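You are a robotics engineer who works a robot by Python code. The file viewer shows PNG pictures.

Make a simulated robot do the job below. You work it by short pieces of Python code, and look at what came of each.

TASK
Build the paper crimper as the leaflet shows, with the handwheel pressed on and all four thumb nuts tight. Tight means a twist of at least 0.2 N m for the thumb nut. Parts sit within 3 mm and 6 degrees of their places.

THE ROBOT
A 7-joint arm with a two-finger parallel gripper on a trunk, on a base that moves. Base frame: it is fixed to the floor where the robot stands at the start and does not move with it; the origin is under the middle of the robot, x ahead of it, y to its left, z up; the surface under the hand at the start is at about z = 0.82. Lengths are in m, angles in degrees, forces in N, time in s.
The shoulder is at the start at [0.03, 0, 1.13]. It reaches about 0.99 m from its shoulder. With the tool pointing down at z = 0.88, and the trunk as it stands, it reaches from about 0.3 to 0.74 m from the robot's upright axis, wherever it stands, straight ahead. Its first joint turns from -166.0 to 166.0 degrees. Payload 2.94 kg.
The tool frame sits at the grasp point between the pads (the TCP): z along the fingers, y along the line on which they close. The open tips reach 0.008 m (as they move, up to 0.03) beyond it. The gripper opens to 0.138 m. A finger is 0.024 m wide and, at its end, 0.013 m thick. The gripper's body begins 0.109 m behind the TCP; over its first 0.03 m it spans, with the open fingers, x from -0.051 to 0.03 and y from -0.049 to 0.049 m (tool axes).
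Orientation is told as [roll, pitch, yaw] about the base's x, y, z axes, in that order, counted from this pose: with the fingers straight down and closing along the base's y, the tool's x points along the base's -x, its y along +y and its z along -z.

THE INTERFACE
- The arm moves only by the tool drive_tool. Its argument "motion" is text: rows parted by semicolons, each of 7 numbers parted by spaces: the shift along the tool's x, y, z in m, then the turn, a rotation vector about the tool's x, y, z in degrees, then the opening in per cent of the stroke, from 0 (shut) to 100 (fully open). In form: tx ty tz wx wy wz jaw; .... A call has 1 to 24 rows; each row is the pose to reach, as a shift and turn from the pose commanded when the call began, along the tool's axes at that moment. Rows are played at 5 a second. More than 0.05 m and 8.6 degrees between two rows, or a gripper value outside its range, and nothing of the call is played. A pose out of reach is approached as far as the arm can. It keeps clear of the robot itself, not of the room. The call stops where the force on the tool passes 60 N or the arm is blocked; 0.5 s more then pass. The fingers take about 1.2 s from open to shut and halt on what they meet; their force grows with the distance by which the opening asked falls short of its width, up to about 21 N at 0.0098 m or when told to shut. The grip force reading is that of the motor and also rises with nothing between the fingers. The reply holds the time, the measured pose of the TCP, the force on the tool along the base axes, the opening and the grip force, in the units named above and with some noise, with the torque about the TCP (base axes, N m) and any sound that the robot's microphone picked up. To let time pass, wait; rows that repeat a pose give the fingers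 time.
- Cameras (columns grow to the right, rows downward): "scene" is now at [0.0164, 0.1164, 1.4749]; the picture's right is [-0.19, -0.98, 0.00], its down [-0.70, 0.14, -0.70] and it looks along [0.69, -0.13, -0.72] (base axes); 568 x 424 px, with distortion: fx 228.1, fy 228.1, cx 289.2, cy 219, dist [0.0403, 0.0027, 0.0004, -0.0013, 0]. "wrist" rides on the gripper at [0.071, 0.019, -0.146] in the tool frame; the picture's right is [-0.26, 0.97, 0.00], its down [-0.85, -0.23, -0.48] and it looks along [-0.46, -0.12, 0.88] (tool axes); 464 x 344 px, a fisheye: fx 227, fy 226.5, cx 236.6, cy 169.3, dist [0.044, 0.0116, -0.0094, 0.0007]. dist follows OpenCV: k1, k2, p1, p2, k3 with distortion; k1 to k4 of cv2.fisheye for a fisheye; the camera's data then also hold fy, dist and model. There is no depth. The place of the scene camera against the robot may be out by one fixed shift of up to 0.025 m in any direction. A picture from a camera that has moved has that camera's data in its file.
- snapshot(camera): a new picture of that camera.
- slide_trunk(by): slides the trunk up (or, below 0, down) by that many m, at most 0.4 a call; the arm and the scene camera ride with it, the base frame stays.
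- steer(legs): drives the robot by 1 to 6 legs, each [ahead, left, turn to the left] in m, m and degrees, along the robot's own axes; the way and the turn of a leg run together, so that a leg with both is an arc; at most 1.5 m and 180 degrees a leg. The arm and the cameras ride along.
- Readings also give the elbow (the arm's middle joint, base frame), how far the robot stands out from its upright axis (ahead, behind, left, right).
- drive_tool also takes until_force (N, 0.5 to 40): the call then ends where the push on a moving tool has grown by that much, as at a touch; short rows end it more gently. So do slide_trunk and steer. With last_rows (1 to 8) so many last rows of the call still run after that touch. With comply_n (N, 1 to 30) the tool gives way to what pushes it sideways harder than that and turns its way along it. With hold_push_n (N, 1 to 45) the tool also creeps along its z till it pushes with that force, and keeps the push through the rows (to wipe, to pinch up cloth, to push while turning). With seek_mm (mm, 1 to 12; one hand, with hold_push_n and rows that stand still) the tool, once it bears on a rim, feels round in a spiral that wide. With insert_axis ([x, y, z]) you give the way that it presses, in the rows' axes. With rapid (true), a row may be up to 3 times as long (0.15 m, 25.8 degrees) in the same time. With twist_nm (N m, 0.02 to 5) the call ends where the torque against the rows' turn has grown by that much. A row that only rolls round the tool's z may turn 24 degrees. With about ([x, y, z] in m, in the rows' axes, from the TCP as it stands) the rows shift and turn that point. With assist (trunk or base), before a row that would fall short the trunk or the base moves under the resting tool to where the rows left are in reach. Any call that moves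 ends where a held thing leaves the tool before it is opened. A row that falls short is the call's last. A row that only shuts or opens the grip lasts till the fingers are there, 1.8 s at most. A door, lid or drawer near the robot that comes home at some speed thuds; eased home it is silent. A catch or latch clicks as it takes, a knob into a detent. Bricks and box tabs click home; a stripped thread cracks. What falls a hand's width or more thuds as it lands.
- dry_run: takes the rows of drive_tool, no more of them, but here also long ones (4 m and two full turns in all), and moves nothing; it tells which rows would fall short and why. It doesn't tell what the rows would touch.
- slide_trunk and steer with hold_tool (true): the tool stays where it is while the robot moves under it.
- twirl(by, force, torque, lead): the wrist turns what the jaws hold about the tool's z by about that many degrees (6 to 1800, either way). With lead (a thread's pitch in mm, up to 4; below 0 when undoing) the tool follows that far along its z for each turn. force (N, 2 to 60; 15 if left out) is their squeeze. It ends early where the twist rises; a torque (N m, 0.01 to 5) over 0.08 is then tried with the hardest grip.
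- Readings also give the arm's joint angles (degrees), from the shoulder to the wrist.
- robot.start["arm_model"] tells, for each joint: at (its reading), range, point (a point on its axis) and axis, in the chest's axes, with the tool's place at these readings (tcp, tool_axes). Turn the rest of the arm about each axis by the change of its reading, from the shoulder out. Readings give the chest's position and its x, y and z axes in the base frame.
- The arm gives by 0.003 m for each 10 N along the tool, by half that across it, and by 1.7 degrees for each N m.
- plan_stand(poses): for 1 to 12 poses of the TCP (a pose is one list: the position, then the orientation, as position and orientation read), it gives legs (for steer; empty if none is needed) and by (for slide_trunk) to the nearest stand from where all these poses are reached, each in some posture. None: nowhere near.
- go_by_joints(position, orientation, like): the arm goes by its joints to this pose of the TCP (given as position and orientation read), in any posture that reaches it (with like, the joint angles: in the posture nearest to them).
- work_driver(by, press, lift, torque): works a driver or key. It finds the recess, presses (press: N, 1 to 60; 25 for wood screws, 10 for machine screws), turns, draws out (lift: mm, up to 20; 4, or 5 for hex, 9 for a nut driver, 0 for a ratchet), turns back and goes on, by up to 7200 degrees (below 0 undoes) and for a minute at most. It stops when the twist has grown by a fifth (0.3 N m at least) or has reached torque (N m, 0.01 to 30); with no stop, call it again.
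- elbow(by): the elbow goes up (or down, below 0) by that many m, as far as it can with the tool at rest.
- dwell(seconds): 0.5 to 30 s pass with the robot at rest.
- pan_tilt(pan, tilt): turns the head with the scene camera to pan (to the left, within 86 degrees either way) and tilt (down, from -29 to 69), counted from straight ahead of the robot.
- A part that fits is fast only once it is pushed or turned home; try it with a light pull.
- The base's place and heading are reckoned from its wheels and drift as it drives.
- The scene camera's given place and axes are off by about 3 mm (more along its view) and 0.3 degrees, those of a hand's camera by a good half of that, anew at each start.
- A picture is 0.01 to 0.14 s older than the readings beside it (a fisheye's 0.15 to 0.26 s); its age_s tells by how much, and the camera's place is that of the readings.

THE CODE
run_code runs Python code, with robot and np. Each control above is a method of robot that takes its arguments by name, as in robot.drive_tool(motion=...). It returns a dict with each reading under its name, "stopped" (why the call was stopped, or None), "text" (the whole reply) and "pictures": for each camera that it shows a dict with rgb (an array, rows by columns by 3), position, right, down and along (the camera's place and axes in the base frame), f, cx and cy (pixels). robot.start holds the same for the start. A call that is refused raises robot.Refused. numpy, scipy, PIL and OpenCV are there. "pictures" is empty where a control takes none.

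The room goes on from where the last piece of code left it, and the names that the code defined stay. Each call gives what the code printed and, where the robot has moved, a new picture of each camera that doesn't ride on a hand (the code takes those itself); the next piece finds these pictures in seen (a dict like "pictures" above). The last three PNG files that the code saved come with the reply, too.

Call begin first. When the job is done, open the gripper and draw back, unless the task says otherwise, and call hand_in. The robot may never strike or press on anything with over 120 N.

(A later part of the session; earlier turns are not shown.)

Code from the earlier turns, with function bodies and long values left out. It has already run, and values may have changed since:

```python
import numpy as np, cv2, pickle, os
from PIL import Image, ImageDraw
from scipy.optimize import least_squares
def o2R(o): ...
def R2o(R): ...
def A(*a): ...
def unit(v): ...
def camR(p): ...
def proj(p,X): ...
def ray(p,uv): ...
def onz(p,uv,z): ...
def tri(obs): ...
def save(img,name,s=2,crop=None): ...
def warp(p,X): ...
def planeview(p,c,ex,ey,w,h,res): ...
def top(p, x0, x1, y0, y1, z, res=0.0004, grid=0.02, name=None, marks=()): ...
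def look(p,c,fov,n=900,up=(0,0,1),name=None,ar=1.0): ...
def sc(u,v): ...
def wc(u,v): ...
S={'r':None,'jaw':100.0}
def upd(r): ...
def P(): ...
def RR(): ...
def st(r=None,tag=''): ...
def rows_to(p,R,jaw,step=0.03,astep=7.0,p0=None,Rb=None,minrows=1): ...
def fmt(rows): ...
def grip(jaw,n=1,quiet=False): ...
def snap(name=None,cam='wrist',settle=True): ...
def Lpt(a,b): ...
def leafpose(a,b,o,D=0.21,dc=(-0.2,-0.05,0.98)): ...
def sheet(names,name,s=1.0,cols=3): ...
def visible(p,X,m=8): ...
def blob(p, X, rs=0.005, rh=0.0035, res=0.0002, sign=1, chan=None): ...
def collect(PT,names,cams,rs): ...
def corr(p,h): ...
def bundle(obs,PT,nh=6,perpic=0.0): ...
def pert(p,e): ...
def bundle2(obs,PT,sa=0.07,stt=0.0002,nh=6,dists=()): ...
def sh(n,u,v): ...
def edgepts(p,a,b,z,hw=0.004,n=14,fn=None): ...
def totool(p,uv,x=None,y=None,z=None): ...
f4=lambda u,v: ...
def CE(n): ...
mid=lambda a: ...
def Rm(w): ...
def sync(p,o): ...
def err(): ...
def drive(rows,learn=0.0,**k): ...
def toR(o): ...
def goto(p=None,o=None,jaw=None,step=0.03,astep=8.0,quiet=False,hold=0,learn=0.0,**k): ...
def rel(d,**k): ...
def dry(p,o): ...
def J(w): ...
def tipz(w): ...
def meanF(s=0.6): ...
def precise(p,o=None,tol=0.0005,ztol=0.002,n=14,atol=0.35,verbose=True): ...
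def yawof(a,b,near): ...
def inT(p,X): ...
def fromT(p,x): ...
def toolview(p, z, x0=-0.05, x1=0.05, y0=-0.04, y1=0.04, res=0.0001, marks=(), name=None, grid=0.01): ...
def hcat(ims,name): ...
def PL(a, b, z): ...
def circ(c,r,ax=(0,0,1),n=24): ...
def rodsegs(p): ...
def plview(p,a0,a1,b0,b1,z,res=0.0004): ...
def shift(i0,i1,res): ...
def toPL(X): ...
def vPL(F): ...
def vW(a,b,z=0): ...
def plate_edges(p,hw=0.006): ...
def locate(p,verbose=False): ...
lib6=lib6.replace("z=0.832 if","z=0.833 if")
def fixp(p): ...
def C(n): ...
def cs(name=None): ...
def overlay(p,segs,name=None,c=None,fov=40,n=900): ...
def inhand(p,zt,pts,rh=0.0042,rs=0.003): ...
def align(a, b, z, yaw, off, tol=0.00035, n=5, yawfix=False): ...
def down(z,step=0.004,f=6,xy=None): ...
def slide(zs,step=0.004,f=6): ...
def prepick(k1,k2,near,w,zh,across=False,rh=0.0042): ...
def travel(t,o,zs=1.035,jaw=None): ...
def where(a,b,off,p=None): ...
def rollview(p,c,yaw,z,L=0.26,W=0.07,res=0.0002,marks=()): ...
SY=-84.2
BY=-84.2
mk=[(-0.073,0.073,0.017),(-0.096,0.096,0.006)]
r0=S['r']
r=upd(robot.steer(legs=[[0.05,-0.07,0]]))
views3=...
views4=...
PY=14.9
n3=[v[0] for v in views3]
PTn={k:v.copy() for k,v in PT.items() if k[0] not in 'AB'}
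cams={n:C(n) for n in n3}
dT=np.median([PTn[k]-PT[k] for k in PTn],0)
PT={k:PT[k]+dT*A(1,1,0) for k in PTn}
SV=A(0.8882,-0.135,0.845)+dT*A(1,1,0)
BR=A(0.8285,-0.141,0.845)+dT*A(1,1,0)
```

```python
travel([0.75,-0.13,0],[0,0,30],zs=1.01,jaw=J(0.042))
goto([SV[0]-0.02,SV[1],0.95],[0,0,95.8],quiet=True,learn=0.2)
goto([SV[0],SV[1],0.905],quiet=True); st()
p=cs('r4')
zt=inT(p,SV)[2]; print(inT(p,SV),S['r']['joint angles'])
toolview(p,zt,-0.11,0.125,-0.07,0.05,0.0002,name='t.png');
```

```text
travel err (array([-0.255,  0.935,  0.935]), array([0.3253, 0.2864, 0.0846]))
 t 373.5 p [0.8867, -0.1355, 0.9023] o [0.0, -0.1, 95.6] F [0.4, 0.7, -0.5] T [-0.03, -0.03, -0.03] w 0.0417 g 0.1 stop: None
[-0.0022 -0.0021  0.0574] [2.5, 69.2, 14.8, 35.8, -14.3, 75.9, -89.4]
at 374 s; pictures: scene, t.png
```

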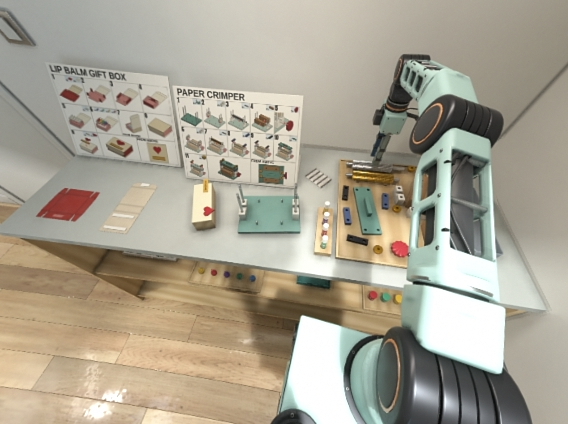

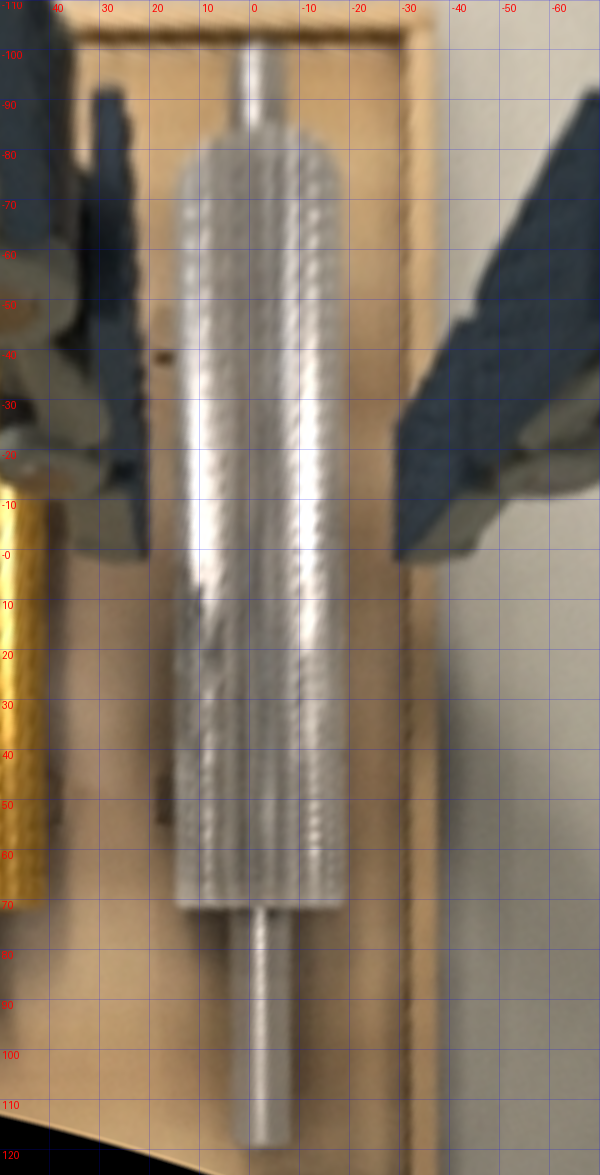

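```python
d=p['R']@A(-0.0008,-0.0016,0); rel(d*A(1,1,0),quiet=True)
r=rel([0,0,-0.034],step=0.003,until_force=4)
if not r['stopped']:
    p=cs('r5'); zt=p['tcp'][2]-0.845; print('axis in tool z',zt,P())
    grip(0,2)
    rel([0,0,0.012],step=0.003); print(meanF(),S['r']['wrist_torque'])
    rel([0,0,0.03],step=0.01); print(meanF(),S['r']['wrist_torque'])
    p=cs('r6'); toolview(p,zt,-0.11,0.125,-0.05,0.05,0.0002,name='t.png');
```

```text
t 377.3 p [0.8911, -0.1352, 0.8713] o [-0.1, -0.1, 95.6] F [0.7, 0.2, -0.2] T [0.05, 0.05, -0.03] w 0.0417 g 0.0 stop: None
axis in tool z 0.024828636624441902 [ 0.891  -0.1352  0.8713]
grip t 378.8 p [0.8896, -0.1349, 0.8702] o [0.3, 0.1, 95.7] F [-4.6, -0.5, 0.4] T [-0.02, 0.14, 0.02] w 0.0331 g 20.9 stop: None
   > mean force: [-3.38, -0.42, 0.23]
 t 380.1 p [0.8914, -0.1343, 0.8824] o [-0.2, 0.0, 95.7] F [0.5, -0.2, -2.8] T [0.0, 0.0, -0.02] w 0.0331 g 21.5 stop: None
[-0.04 -0.23 -3.66] [-0.02, 0.0, 0.02]
 t 381.9 p [0.8912, -0.1333, 0.9127] o [-0.2, 0.0, 95.7] F [-0.4, -0.6, -3.7] T [0.02, 0.01, -0.02] w 0.0331 g 20.9 stop: None
[-0.18 -0.28 -3.59] [-0.02, 0.01, 0.02]
at 383 s; pictures: scene, t.png
```

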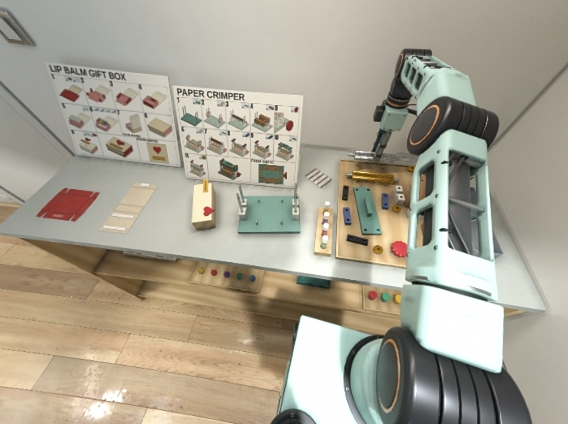

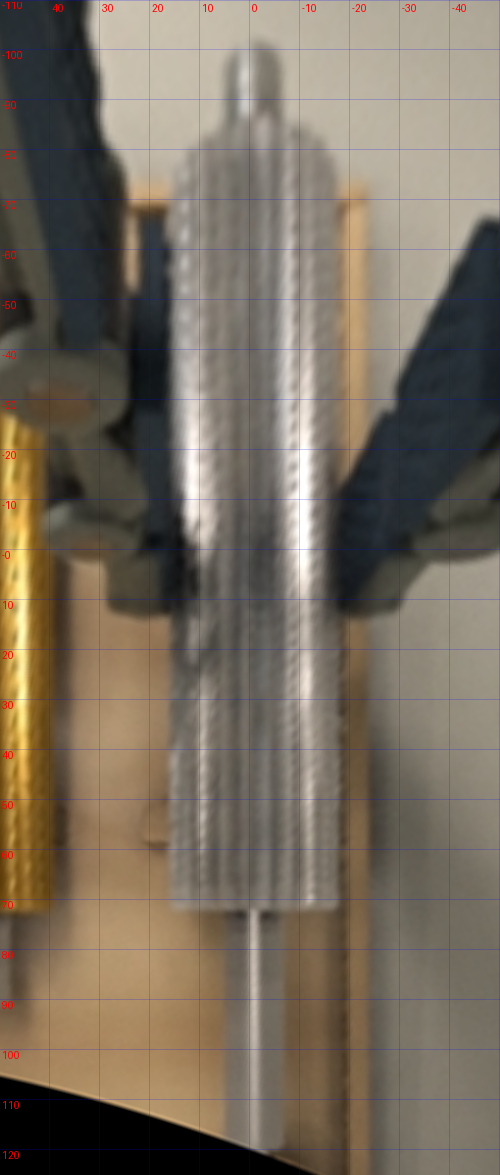

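```python
goto([0.85,-0.135,0.98],quiet=True,step=0.015,learn=0.1)
goto([0.63,-0.10,1.03],[0,0,PY+90],quiet=True,step=0.02,learn=0.3)
goto(PL(0,0,1.03),quiet=True,step=0.02,learn=0.3); print(err())
offR=A(-0.001,-0.0008)
t0,p=align(0,0,1.01,PY+90,offR,tol=0.0008,n=3)
s,F=down(0.92,0.005,4)
p=cs('r7'); locate(p,True); e=where(0,0,offR,p)
i1=toolview(p,0.025,-0.11,0.125,-0.05,0.05,0.00025)
i2=toolview(p,p['tcp'][2]-0.869,-0.11,0.125,-0.05,0.05,0.00025)
hcat([i1,i2],'t.png')
```

```text
(array([-0.805 , -1.3139, -0.77  ]), array([-0.024 , -0.1006,  0.0421]))
  align 0 err mm [-3.18 -2.88] yaw err 0.06 cmd off [0. 0.] tilt [0.1 0.1]
  align 1 err mm [ 1.29 -0.65] yaw err 0.06 cmd off [2.86 2.59] tilt [0.1 0.1]
  align 2 err mm [ 0.13 -0.12] yaw err 0.01 cmd off [1.7  3.18] tilt [ 0. -0.]
  down 0.92 at 0.9188 F [ 0.2 -0.1 -4. ] T [-0.02  0.04  0.03] w 0.0331 
n [31, 20, 6, 5] shift mm [0.03 0.56] yaw -0.16 scale 0.0076 bias 0.04 rms 0.26
  where [0.17 1.72] yaw 90.17 z 0.92
at 399 s; pictures: scene, t.png
```

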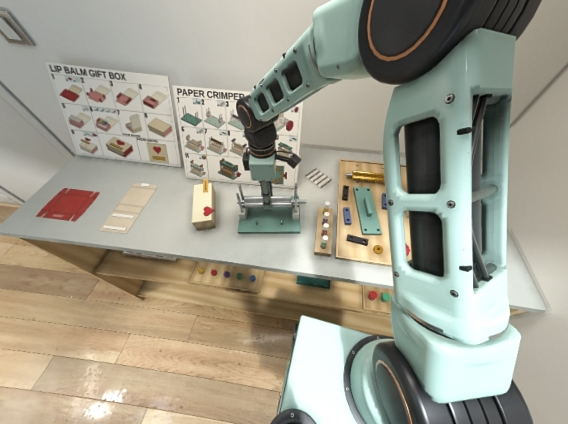

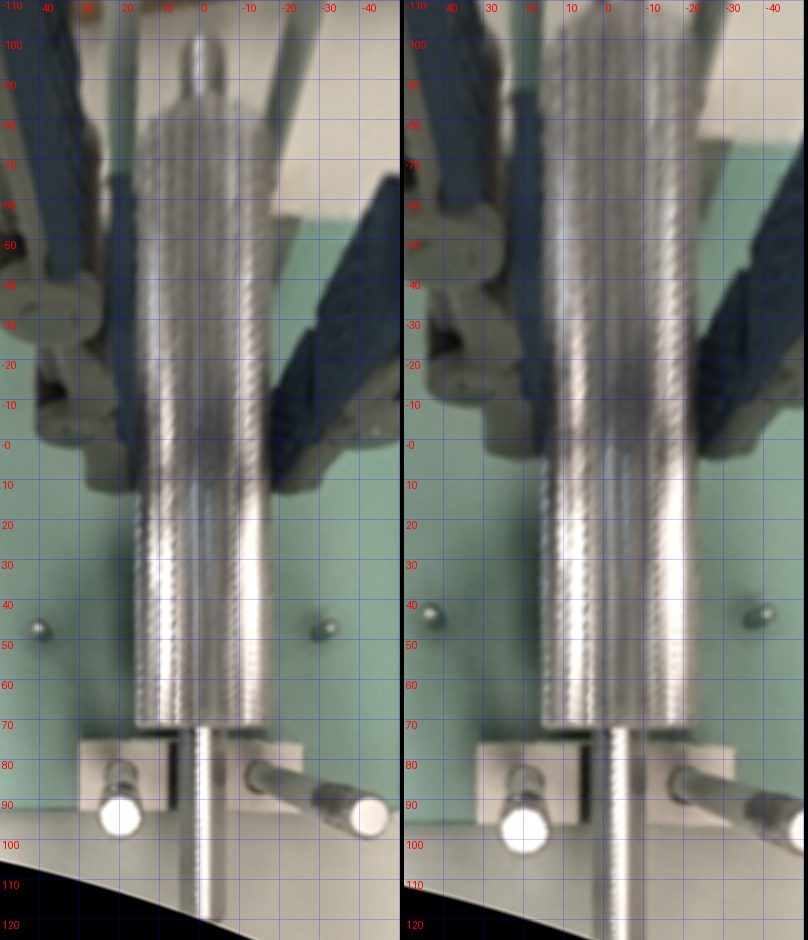

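```python
rel(vW(-0.0008,-0.002),quiet=True)
e=where(0,0,offR)
s,F=down(0.905,0.001,4)
e=where(0,0,offR)
if not s: s,F=down(0.884,0.001,5)
p=cs('r8'); e=where(0,0,offR,p)
i2=toolview(p,p['tcp'][2]-0.869,-0.11,0.125,-0.05,0.05,0.00025,name='t.png')
```

```text
where [-0.21 -0.5 ] yaw 90.12 z 0.9191
  down 0.905 at 0.9064 F [ 0.3  0.1 -4. ] T [-0.01 -0.01 -0.01] w 0.0331 
  where [ 0.47 -0.32] yaw 90.11 z 0.9043
 t 409.2 p [0.5819, 0.1793, 0.8894] o [-0.1, 0.0, 104.9] F [-0.1, -1.2, -3.3] T [-0.06, -0.02, -0.03] w 0.0331 g 20.6 stop: stopped in row 20: the force on the tool changed by as much as was asked; the commanded pose now lies on the row's line, as far along as the tool got
  down 0.884 at 0.8894 F [ 0.1 -0.1 -2.5] T [0.   0.01 0.03] w 0.0331 STOP
  where [ 0.18 -0.78] yaw 90.16 z 0.8892
at 410 s; pictures: scene, t.png
```

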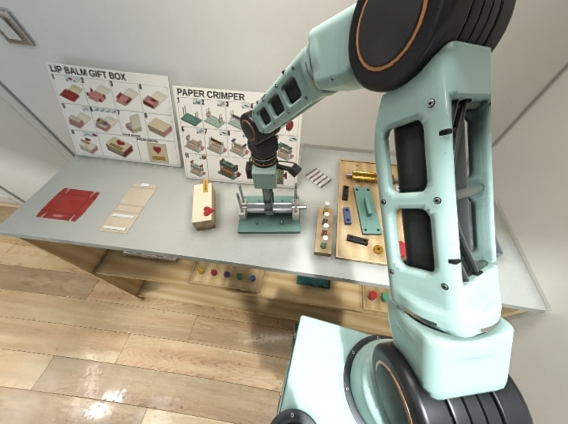

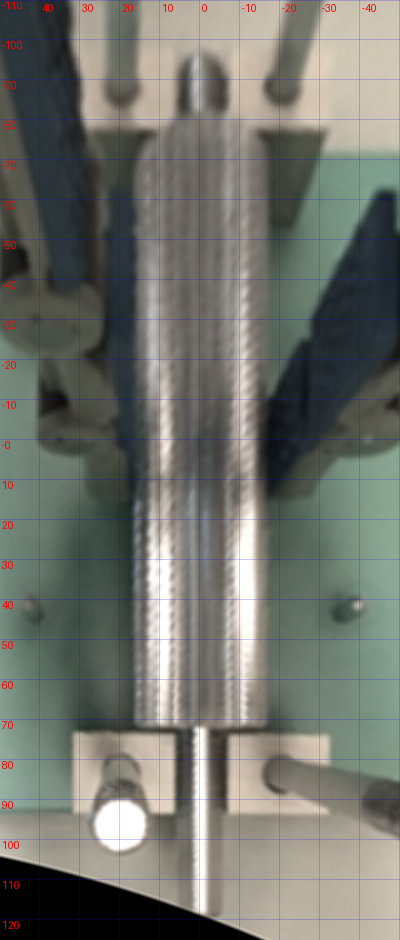

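```python
rel([0,0,-0.0005],quiet=True)
grip(J(0.046),2)
rel([0,0,0.11],step=0.02,quiet=True)
p=cs('e3'); x=locate(p,True)
def plimg(p,a0,a1,b0,b1,z,res=0.0002,x=None,rects=(),circs=()):
    if x is None: x=locate(p)
    if x is None: x=np.zeros(5)
    I=Image.fromarray(plview(p,a0+x[0],a1+x[0],b0+x[1],b1+x[1],z,res)); D=ImageDraw.Draw(I,'RGBA')
    U=lambda b:(b1-b)/res-.5; V=lambda a:(a1-a)/res-.5
    for a in np.arange(np.ceil(a0/0.02)*0.02,a1,0.02): D.line([(0,V(a)),(10,V(a))],fill=(255,0,0,255)); D.text((12,V(a)-5),'%.0f'%(a*1000),fill=(255,0,0,255))
    for b in np.arange(np.ceil(b0/0.02)*0.02,b1,0.02): D.line([(U(b),0),(U(b),10)],fill=(255,0,0,255)); D.text((U(b)+2,8),'%.0f'%(b*1000),fill=(255,0,0,255))
    for (ra0,ra1,rb0,rb1) in rects: D.rectangle([U(rb1),V(ra1),U(rb0),V(ra0)],outline=(255,0,255,150))
    for (a,b,r) in circs: D.ellipse([U(b+r),V(a+r),U(b-r),V(a-r)],outline=(255,0,255,150))
    return np.array(I)
i1=plimg(p,-0.05,0.05,-0.13,0.11,0.8645,rects=[(-.017,.017,-.073,.073),(-.006,.006,-.121,.096)])
goto(PL(-0.06,-0.09,1.0),[0,-30,PY],quiet=True,learn=0.1)
p=cs('e4'); i2=look(p,PL(0,-0.07,0.86),40,1200,ar=0.6)
Image.fromarray(np.vstack([i1,i2])).save('t.png')
```

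```text
grip t 411.3 p [0.5827, 0.1786, 0.8882] o [-0.1, 0.0, 104.9] F [-0.2, 0.8, -0.2] T [0.0, -0.01, 0.03] w 0.0456 g 0.0 stop: None
   > mean force: [0.09, -0.23, -0.69]
n [25, 22, 5, 8] shift mm [1.51 1.25] yaw -0.01 scale 0.0005 bias 0.12 rms 0.26
at 417 s; pictures: scene, t.png
```

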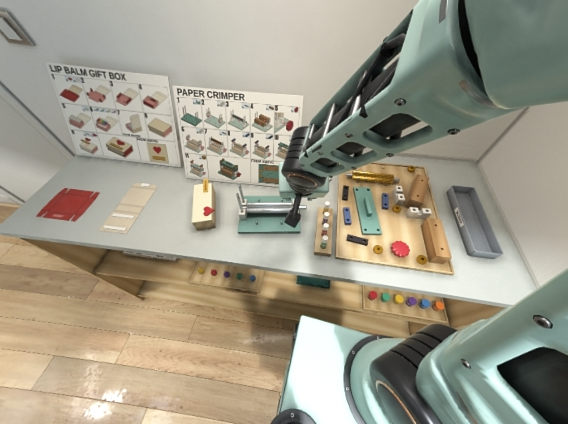

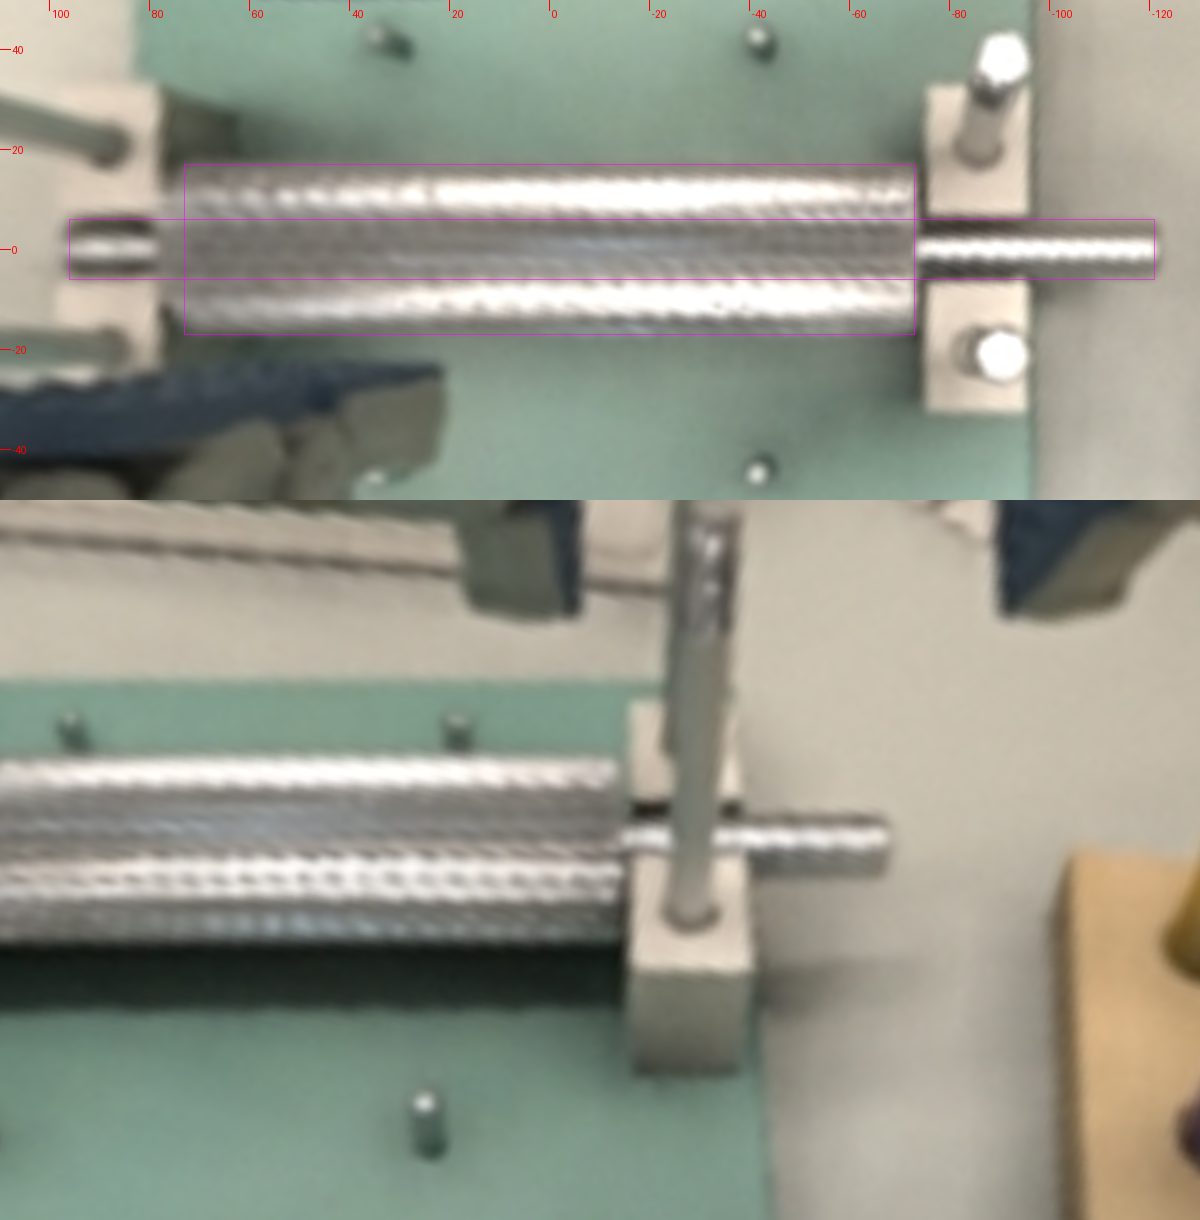

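```python
goto(PL(-0.08,-0.12,1.03),[0,0,PY],quiet=True,learn=0.1)
m,ya,p,hs=prepick('W1','W2',90,0.138,0.905,across=True,rh=0.0033)
st()
toolview(p,inT(p,m)[2],-0.045,0.06,-0.1,0.1,0.0002,name='t.png');
```

```text
mid [ 0.5998 -0.3333  0.8723] yaw 95.91000653485352 cam tcp-cmd [ 0.3 -2.9  1.3]
W1 [ -1.  -40.2  33.9] 6.9
W2 [-0.9 39.3 34.2] 7.1
 t 423.1 p [0.6003, -0.334, 0.9062] o [0.2, 0.0, 95.7] F [-0.2, -0.3, -0.3] T [0.03, -0.02, -0.01] w 0.1375 g 0.1 stop: None
   > mean force: [0.33, -0.13, 0.07]
at 423 s; pictures: scene, t.png
```

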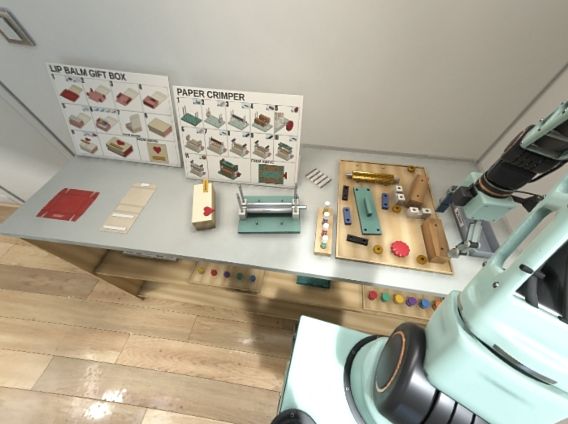

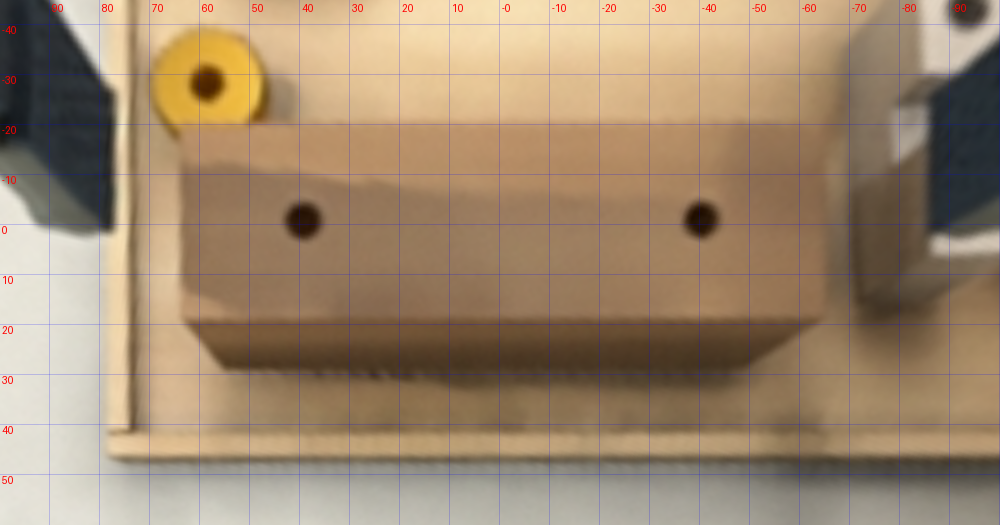

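```python
c=hs.mean(0); d=p['R']@A(c[0]-0.003,c[1]+0.0003,0); rel(d*A(1,1,0),quiet=True,jaw=100)
r=rel([0,0,-0.0375],step=0.003,until_force=4)
if not r['stopped']:
    p=cs(); zt=p['tcp'][2]-0.8723; print('top in tool z',zt,P())
    grip(0,2)
    rel([0,0,0.03],step=0.006); print(meanF(),S['r']['wrist_torque'])
    p=cs('hw'); zt=-0.0035
    hw=inhand(p,zt,[(0.003,0.04),(0.003,-0.04)],0.0033); print(np.linalg.norm(hw[0]-hw[1]))
    toolview(p,zt,-0.045,0.06,-0.1,0.1,0.0002,name='t.png');
```

```text
t 426.6 p [0.6013, -0.3293, 0.8688] o [0.3, 0.0, 95.8] F [0.0, 0.0, -1.4] T [0.01, 0.01, 0.01] w 0.1375 g 0.1 stop: None
top in tool z -0.004291443041568255 [ 0.6012 -0.3294  0.8688]
grip t 428.1 p [0.601, -0.3294, 0.869] o [0.3, 0.0, 96.0] F [-0.7, -0.6, 3.8] T [0.0, 0.19, -0.03] w 0.1301 g 20.5 stop: None
   > mean force: [-0.66, -0.07, 1.4]
 t 429.7 p [0.5995, -0.3286, 0.8978] o [0.3, 0.0, 96.0] F [0.2, -0.5, -1.5] T [0.02, 0.02, -0.01] w 0.1301 g 20.7 stop: None
[-0.11 -0.25 -1.71] [0.02, -0.01, 0.01]
  hole [ 3.85 39.29] dia 7.1 con 98
  hole [  3.72 -40.48] dia 6.9 con 102
0.07977050972149943
at 431 s; pictures: scene, t.png
```

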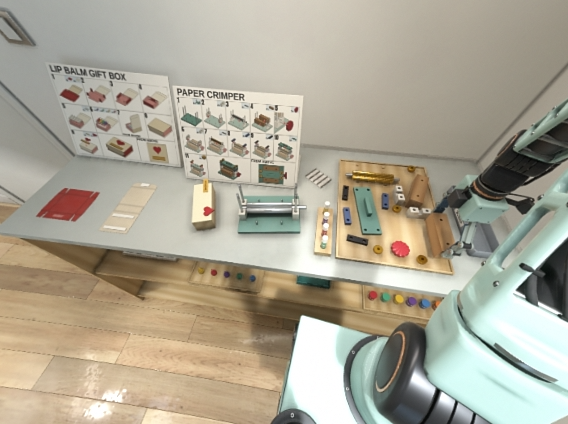

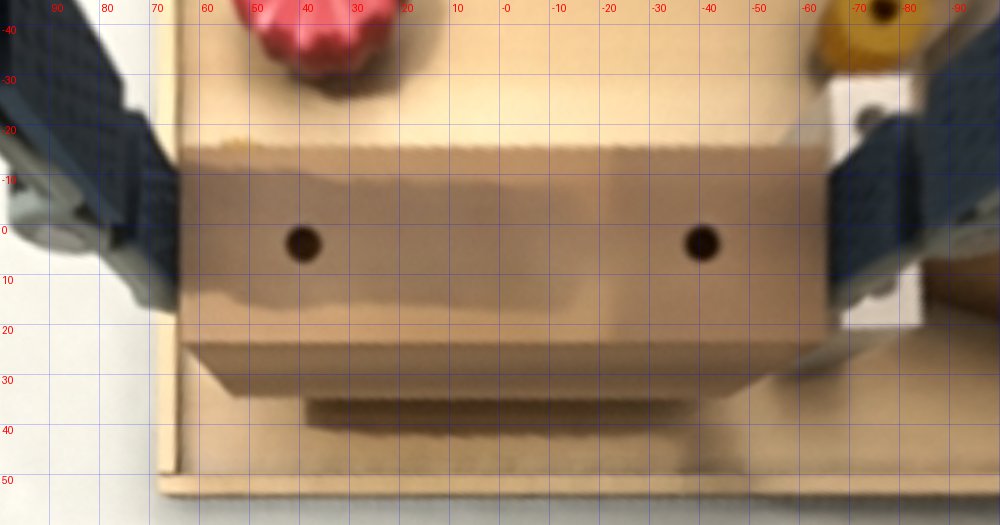

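```python
cc=inT(p,p['position']); print('cam in tool',cc,'bottom edge x',cc[0]-(cc[0]-0.0343)*(zt+0.046-cc[2])/(zt-cc[2]))
offW=hw.mean(0)+A(0,-0.0002)
travel(PL(0.05,-0.2,0),[0,0,PY],zs=1.03)
goto(PL(0.05,0,1.03),quiet=True,learn=0.2)
t0,p=align(0.046,0,1.02,PY,offW,tol=0.001,n=2)
s,F=down(0.90,0.006,4)
def align2(a,b,off,tol=0.0004,n=5,yaw=None):
    for i in range(n):
        p=cs('al'); x=locate(p)
        e=toPL(p['tcp']+p['R']@A(off[0],off[1],0))-x[:2]-A(a,b)
        ey=0 if yaw is None else R2o(p['R'])[2]-np.degrees(x[2])-yaw
        print('  align2',i,(e*1000).round(2),'yaw',round(ey,2),'z',p['tcp'][2].round(4),'tilt',R2o(p['R'])[:2].round(1))
        if (np.linalg.norm(e)<tol and abs(ey)<0.2) or i==n-1: break
        goto(S['cp']-vW(*e)*0.75,Rm([0,0,-ey*0.8 if abs(ey)>0.12 else 0])@S['cR'],quiet=True)
    return p
p=align2(0.046,0,offW,yaw=PY); locate(p,True)
overlay(p,rodsegs(p),'t.png',PL(0.0,0,0.85),75,900);
```

```text
cam in tool [ 0.0706  0.0201 -0.1466] bottom edge x 0.022614405300881477
travel err (array([-0.166 , -0.3047, -0.85  ]), array([ 0.1209,  0.2078, -0.1703]))
  align 0 err mm [ 0.12 -0.18] yaw err -0.04 cmd off [0. 0.] tilt [0.  0.1]
  down 0.9 at 0.9004 F [-0.2 -0.1 -1.5] T [-0.    0.02  0.  ] w 0.1301 
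  align2 0 [-1.13 -1.  ] yaw 0.07 z 0.9004 tilt [0.2 0.2]
  align2 1 [0.24 0.09] yaw -0.02 z 0.9002 tilt [0.2 0.1]
n [15, 0, 4, 6] shift mm [1.01 1.92] yaw -0.08 scale 0.0052 bias 0.02 rms 0.14
at 446 s; pictures: scene, t.png
```

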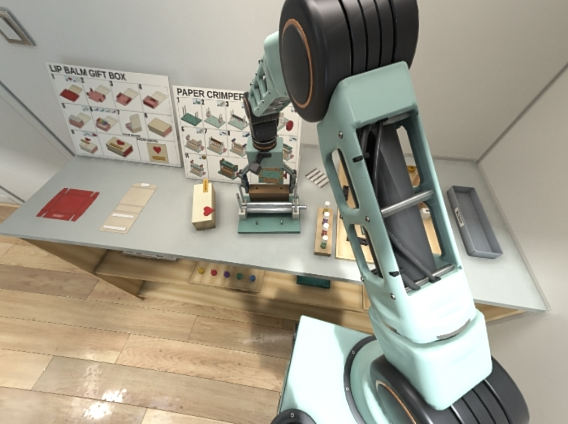

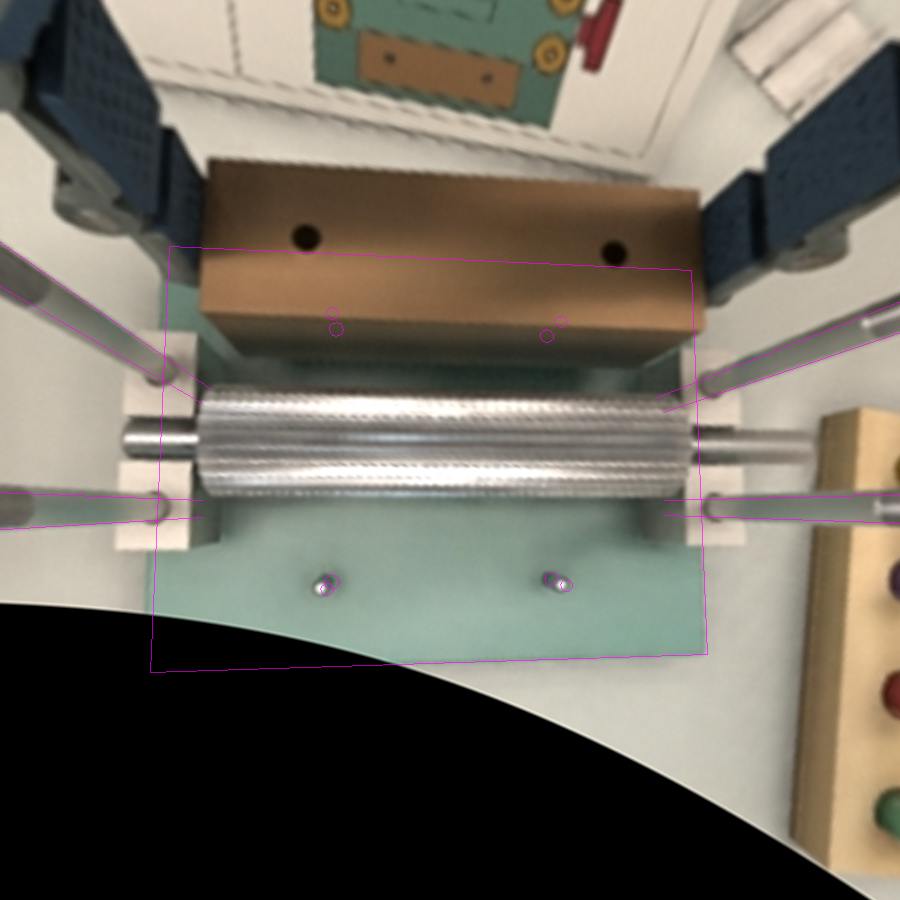

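```python
s,F=down(S['cp'][2]-0.016,0.001,3.5)
if not s: s,F=down(S['cp'][2]-0.014,0.001,4)
e=where(0.046,0,offW)
```

```text
down 0.8839999999999999 at 0.885 F [-0.8  0.2 -1.7] T [-0.02  0.01  0.  ] w 0.1301 
 t 452.7 p [0.6292, 0.1927, 0.8775] o [0.4, -0.1, 14.9] F [-0.6, 0.2, -0.2] T [-0.01, 0.03, 0.05] w 0.1301 g 20.2 stop: stopped in row 12: the force on the tool changed by as much as was asked; the commanded pose now lies on the row's line, as far along as the tool got
  down 0.8699999999999999 at 0.8775 F [-0.3 -0.1 -0.2] T [ 0.04 -0.04 -0.01] w 0.1301 STOP
  where [-0.36 -0.76] yaw 0.07 z 0.8764
at 454 s; pictures: scene
```

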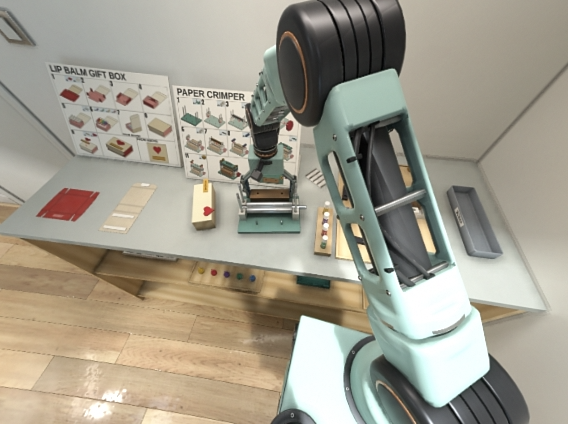

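```python
grip(100,2)
rel([0,0,0.15],step=0.015,quiet=True)
p=cs('e5'); i1=plimg(p,-0.08,0.08,-0.13,0.11,0.880,0.0003,rects=[(0.026,0.066,-0.065,0.065)],circs=[(0.046,0.04,0.0035),(0.046,-0.04,0.0035)])
Image.fromarray(i1).save('x.png')
goto([0.62,-0.05,1.03],quiet=True,learn=0.2)
m,ya,p,hs=prepick('X1','X2',-90,0.1381,0.905,across=True,rh=0.0033)
st()
toolview(p,inT(p,m)[2],-0.06,0.05,-0.11,0.11,0.0002,name='t.png');
print([inT(p,PT[k]) for k in ('C1','C2','D2')])
```

```text
grip t 454.6 p [0.6293, 0.1928, 0.8776] o [-0.3, -0.1, 15.0] F [-0.3, -0.5, -0.1] T [-0.03, 0.03, -0.02] w 0.1383 g 0.1 stop: None
   > mean force: [0.24, -0.16, 0.04]
mid [ 0.7861 -0.2938  0.8723] yaw -102.62915082693979 cam tcp-cmd [ 2.4 -1.1 -0.4]
X1 [ 0.6 38.1 32.3] 7.0
X2 [  1.2 -41.4  32.4] 6.8
 t 464.8 p [0.7873, -0.294, 0.9049] o [-0.2, 0.1, -102.2] F [0.2, 0.6, 0.5] T [0.0, -0.01, 0.0] w 0.1383 g 0.0 stop: None
   > mean force: [-0.19, 0.25, 0.18]
[array([-0.0009, -0.097 ,  0.0424]), array([-0.0381, -0.0829,  0.0423]), array([ 0.0463, -0.061 ,  0.0425])]
at 465 s; pictures: scene, x.png, t.png
```

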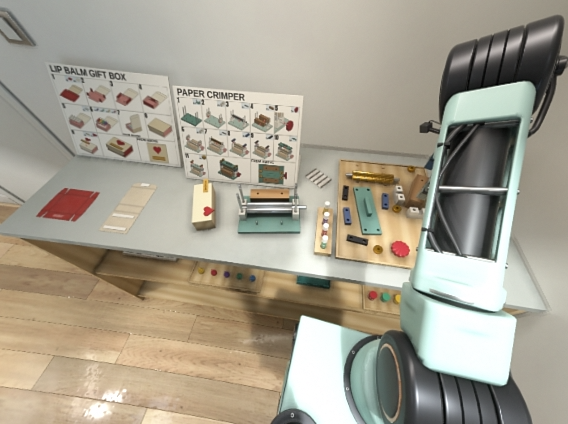

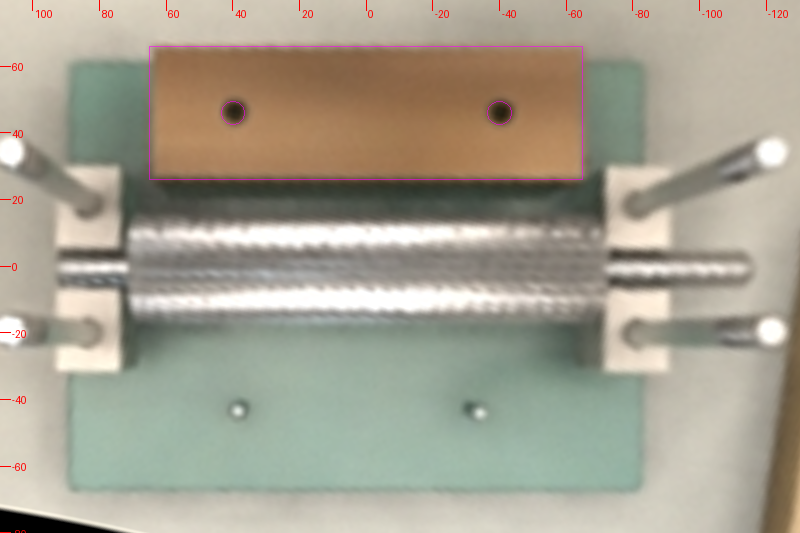

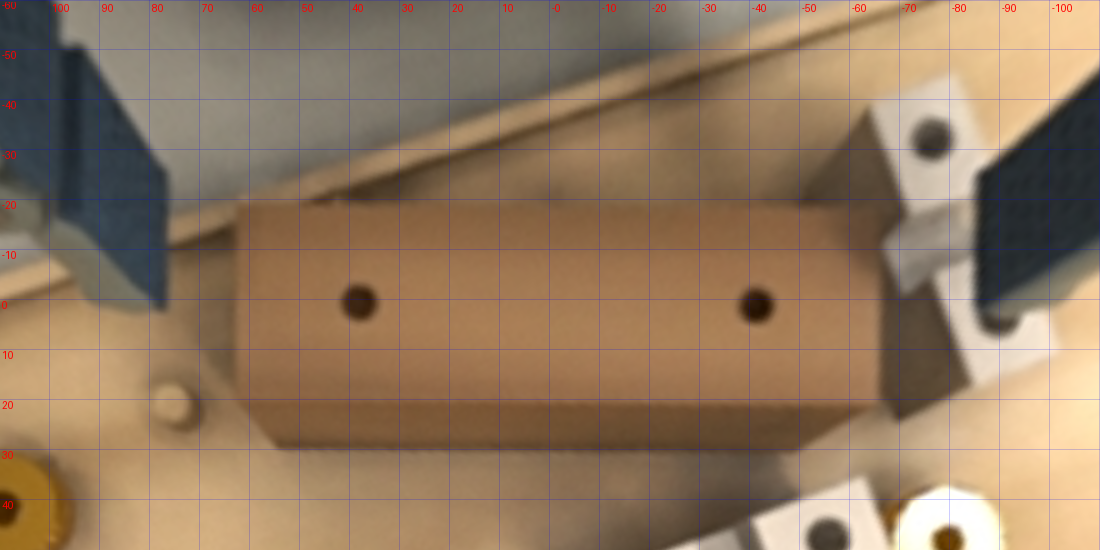

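```python
c=hs.mean(0); d=p['R']@A(c[0]+0.0035,0,0); goto(S['cp']+d*A(1,1,0),Rm([0,0,-0.3])@S['cR'],quiet=True,jaw=100)
r=rel([0,0,-0.0335],step=0.003,until_force=4)
if not r['stopped']:
    p=cs(); zt=p['tcp'][2]-0.8723; print('top in tool z',zt,P())
    grip(0,2)
    rel([0,0,0.03],step=0.006); print(meanF(),S['r']['wrist_torque'])
    p=cs('hx'); zt=-0.0005
    hw=inhand(p,zt,[(-0.003,0.04),(-0.003,-0.04)],0.0033); print(np.linalg.norm(hw[0]-hw[1]))
    toolview(p,zt,-0.045,0.06,-0.1,0.1,0.0002,name='t.png');
```

```text
t 468.1 p [0.789, -0.2896, 0.8721] o [-0.1, 0.1, -102.7] F [0.2, -1.1, -1.1] T [-0.02, -0.02, 0.0] w 0.1383 g 0.0 stop: None
top in tool z -0.0021970049884292298 [ 0.7873 -0.2894  0.8714]
grip t 469.6 p [0.7871, -0.2898, 0.8717] o [-0.2, 0.0, -102.7] F [1.1, -0.2, -0.2] T [0.02, 0.07, -0.01] w 0.1298 g 20.6 stop: None
   > mean force: [-0.22, 0.23, 0.04]
 t 471.3 p [0.789, -0.2887, 0.9031] o [-0.2, -0.2, -102.8] F [0.5, 0.0, -1.3] T [0.02, -0.01, 0.05] w 0.1298 g 21.0 stop: None
[ 0.08  0.03 -1.79] [0.05, 0.01, 0.0]
  hole [-3.75 39.1 ] dia 7.2 con 71
  hole [ -3.51 -40.52] dia 6.9 con 81
0.07961692646120143
at 472 s; pictures: scene, t.png
```

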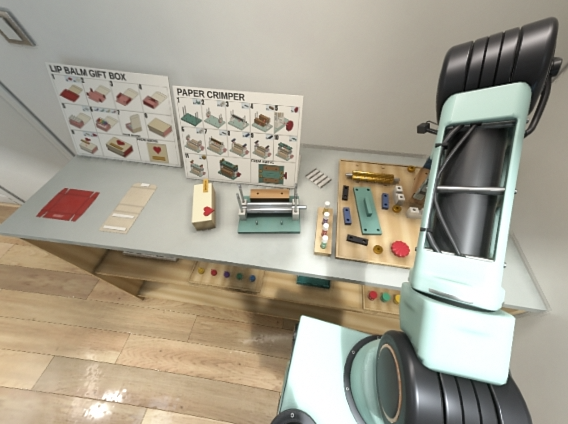

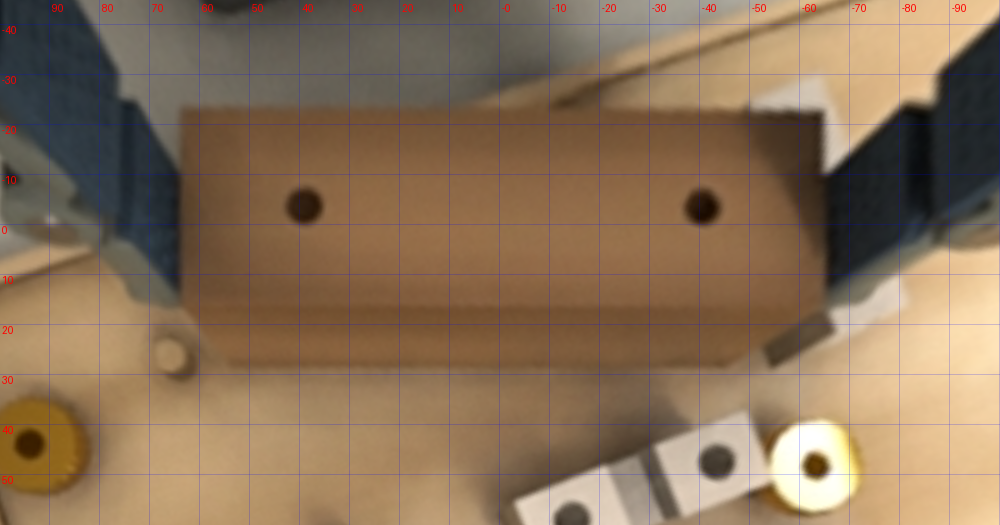

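```python
offW=hw.mean(0)+A(0,-0.0002)
goto([S['cp'][0],S['cp'][1],1.0],quiet=True,learn=0.1)
goto([0.62,-0.15,1.03],[0,0,PY],quiet=True,learn=0.2)
goto(PL(-0.05,0,1.03),quiet=True,learn=0.2)
t0,p=align(-0.046,0,1.02,PY,offW,tol=0.001,n=2)
s,F=down(0.903,0.006,4)
p=cs('al2'); x=locate(p,True); e=where(-0.046,0,offW,p)
pe=C('e5'); xe=locate(pe)
FH=[toPL(blob(pe,PL(0.046,b,0.880),0.003,0.0033)['X'])-xe[:2] for b in(0.04,-0.04)]; print(FH)
for f_ in FH:
    b=blob(p,PL(f_[0],f_[1],0.880),0.003,0.0033); print((toPL(b['X'])-f_)*1000,b['dia'])
overlay(p,rodsegs(p),'t.png',PL(-0.04,0,0.85),75,900);
```

```text
align 0 err mm [-0.77 -1.2 ] yaw err -0.13 cmd off [0. 0.] tilt [ 0.1 -0.2]
  align 1 err mm [-0.59  0.38] yaw err -0.12 cmd off [0.69 1.08] tilt [ 0.1 -0.2]
  down 0.903 at 0.902 F [ 0.1 -0.2 -1.6] T [-0.    0.02  0.01] w 0.1298 
n [31, 3, 6, 5] shift mm [1.35 0.25] yaw -0.04 scale 0.0016 bias -0.04 rms 0.56
  where [-1.91  0.34] yaw -0.22 z 0.9022
[array([0.0466, 0.0395]), array([ 0.0464, -0.0402])]
[-1.292  0.174] 0.006665689133483899
[-1.1684  0.1943] 0.006842960783906517
at 488 s; pictures: scene, t.png
```

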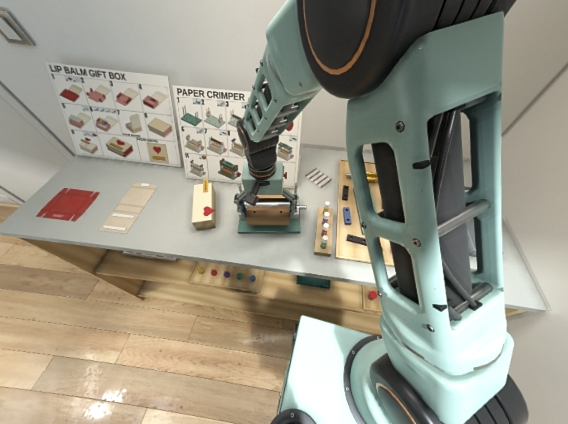

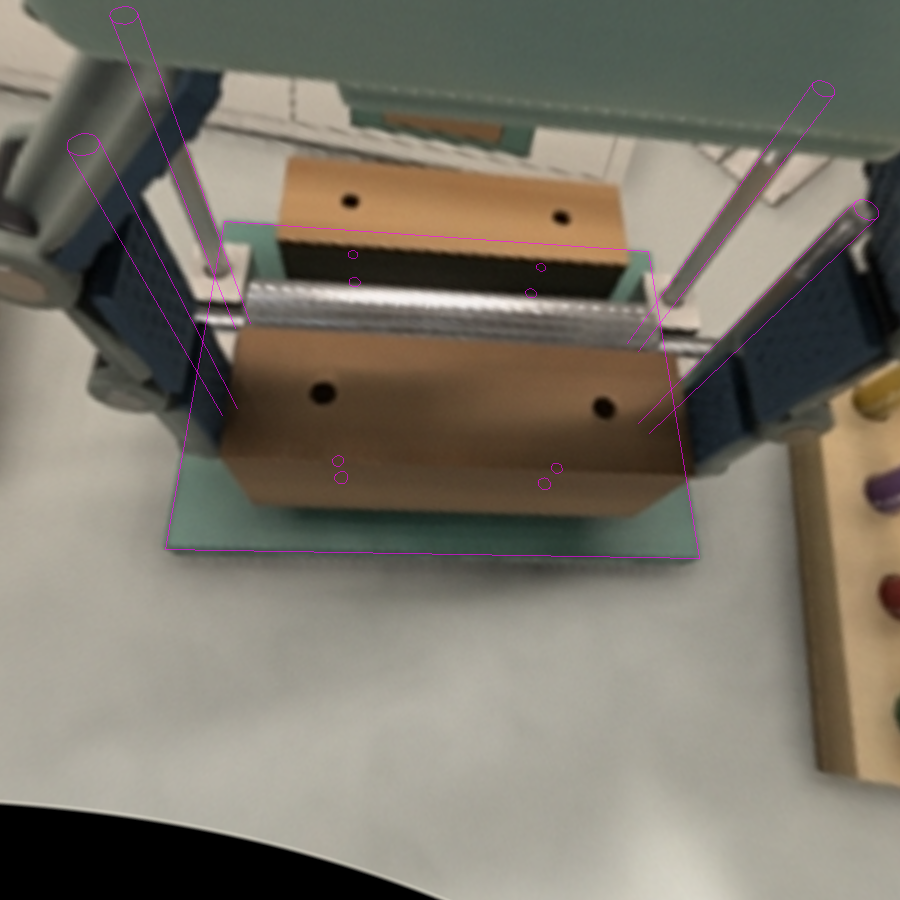

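```python
lib6=lib6.replace("z=0.833 if cam@A(nx,ny)<half else 0.82","z=0.8335; side=max(0,cam@A(nx,ny)-half)*0.013/(p['position'][2]-0.82)")
lib6=lib6.replace("out.append((ab[0],ab[1],nx,ny,e))","out.append((ab[0],ab[1],nx,ny,e-0.3*side))")
exec(lib6)
for n in ['d8','d9','d5','d3','al2','e4']: print(n,end=' '); locate(C(n),True)
p=align2(-0.046,0,offW,yaw=PY,n=3,tol=0.0005)
s,F=down(S['cp'][2]-0.016,0.001,3.5)
if not s: s,F=down(S['cp'][2]-0.014,0.001,4)
e=where(-0.046,0,offW)
```

```text
d8 n [28, 31, 17, 17] shift mm [-0.58  0.74] yaw -0.16 scale -0.001 bias -0.03 rms 0.26
d9 n [31, 30, 20, 23] shift mm [-0.3   0.41] yaw -0.03 scale -0.003 bias -0.06 rms 0.28
d5 n [31, 29, 19, 23] shift mm [ 0.68 -1.02] yaw -0.01 scale 0.0016 bias -0.17 rms 0.23
d3 n [31, 31, 23, 20] shift mm [-0.82 -1.04] yaw -0.07 scale -0.0004 bias -0.09 rms 0.24
al2 n [26, 3, 6, 5] shift mm [-0.64  0.26] yaw -0.12 scale 0.001 bias -0.01 rms 0.41
e4 n [31, 28, 8, 7] shift mm [ 0.5  -0.33] yaw -0.08 scale 0.0011 bias -0.52 rms 0.28
  align2 0 [0.01 0.2 ] yaw -0.17 z 0.9022 tilt [ 0.1 -0.2]
 t 492.0 p [0.5338, 0.1672, 0.8914] o [0.3, 0.1, 14.9] F [-1.3, 0.1, -2.1] T [-0.02, 0.04, 0.01] w 0.1298 g 20.4 stop: stopped in row 15: the force on the tool changed by as much as was asked; the commanded pose now lies on the row's line, as far along as the tool got
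  down 0.8869999999999998 at 0.8915 F [-0.6 -0.2 -1.6] T [0.02 0.05 0.05] w 0.1298 STOP
  where [ 0.54 -0.01] yaw -0.22 z 0.8904
at 493 s; pictures: scene
```

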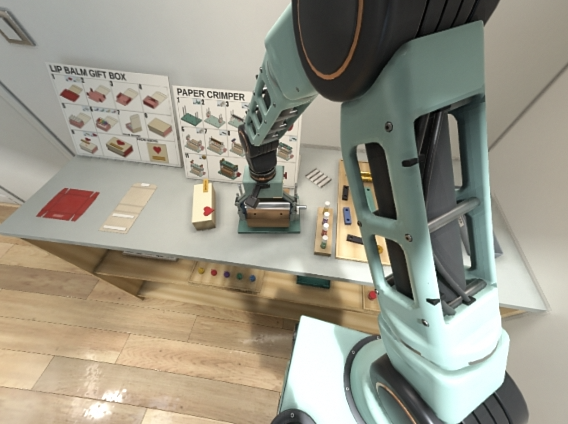

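```python
goto(S['cp']+vW(-0.0008,0,0.001),Rm([0,0,0.2])@S['cR'],quiet=True)
e=where(-0.046,0,offW)
s,F=down(0.874,0.001,5)
e=where(-0.046,0,offW)
```

```text
where [-0.1   0.31] yaw 0.22 z 0.8917
 t 497.8 p [0.5324, 0.1677, 0.8799] o [-0.2, 0.0, 15.2] F [0.3, 0.0, 0.2] T [-0.07, 0.02, -0.05] w 0.1298 g 20.6 stop: stopped in row 16: the force on the tool changed by as much as was asked; the commanded pose now lies on the row's line, as far along as the tool got
  down 0.874 at 0.8799 F [-0.5  0.2  0.4] T [-0.05  0.07 -0.1 ] w 0.1298 STOP
  where [0.92 0.37] yaw 0.15 z 0.879
at 499 s; pictures: scene
```

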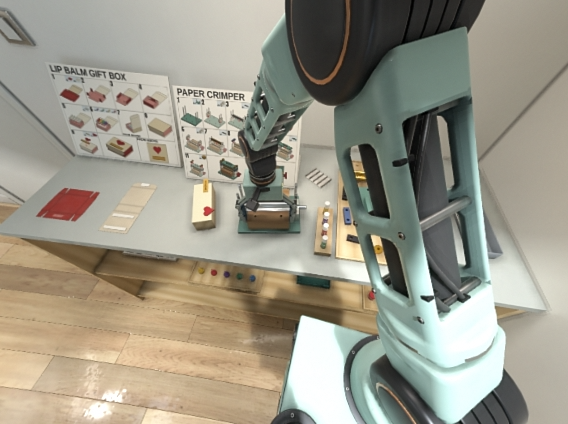

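```python
grip(100,2,quiet=True)
rel([0,0,0.14],step=0.015,quiet=True)
goto(PL(0.05,0,1.02),quiet=True,learn=0.1)
p=cs('e6'); i1=plimg(p,-0.08,0.08,-0.13,0.11,0.880,0.0003,rects=[(0.026,0.066,-0.065,0.065),(-0.066,-0.026,-0.065,0.065)],circs=[(a,b,0.0035) for a in(0.046,-0.046) for b in (0.04,-0.04)])
Image.fromarray(i1).save('x.png')
WH=A(0.5455,-0.2395,0.84)
ims=[]
for n in ['c1','c2','c6','c7','c10','c12','r3','r2','hw','d1','f7','f6']:
    p=C(n); d=np.linalg.norm(WH-p['position'])
    ims.append(look(p,WH,np.degrees(0.08/d),300)); print(n,(p['position']-WH).round(2))
Image.fromarray(np.vstack([np.hstack(ims[i:i+4]) for i in (0,4,8)])).save('t.png')
```

```text
c1 [-0.03  0.12  0.26]
c2 [0.   0.   0.25]
c6 [0.   0.01 0.27]
c7 [ 0.06 -0.02  0.27]
c10 [0.18 0.09 0.27]
c12 [0.04 0.13 0.24]
r3 [0.31 0.15 0.25]
r2 [0.27 0.03 0.25]
hw [ 0.04 -0.17  0.2 ]
d1 [-0.02  0.41  0.31]
f7 [-0.02  0.34  0.32]
f6 [0.04 0.09 0.26]
at 504 s; pictures: scene, x.png, t.png
```

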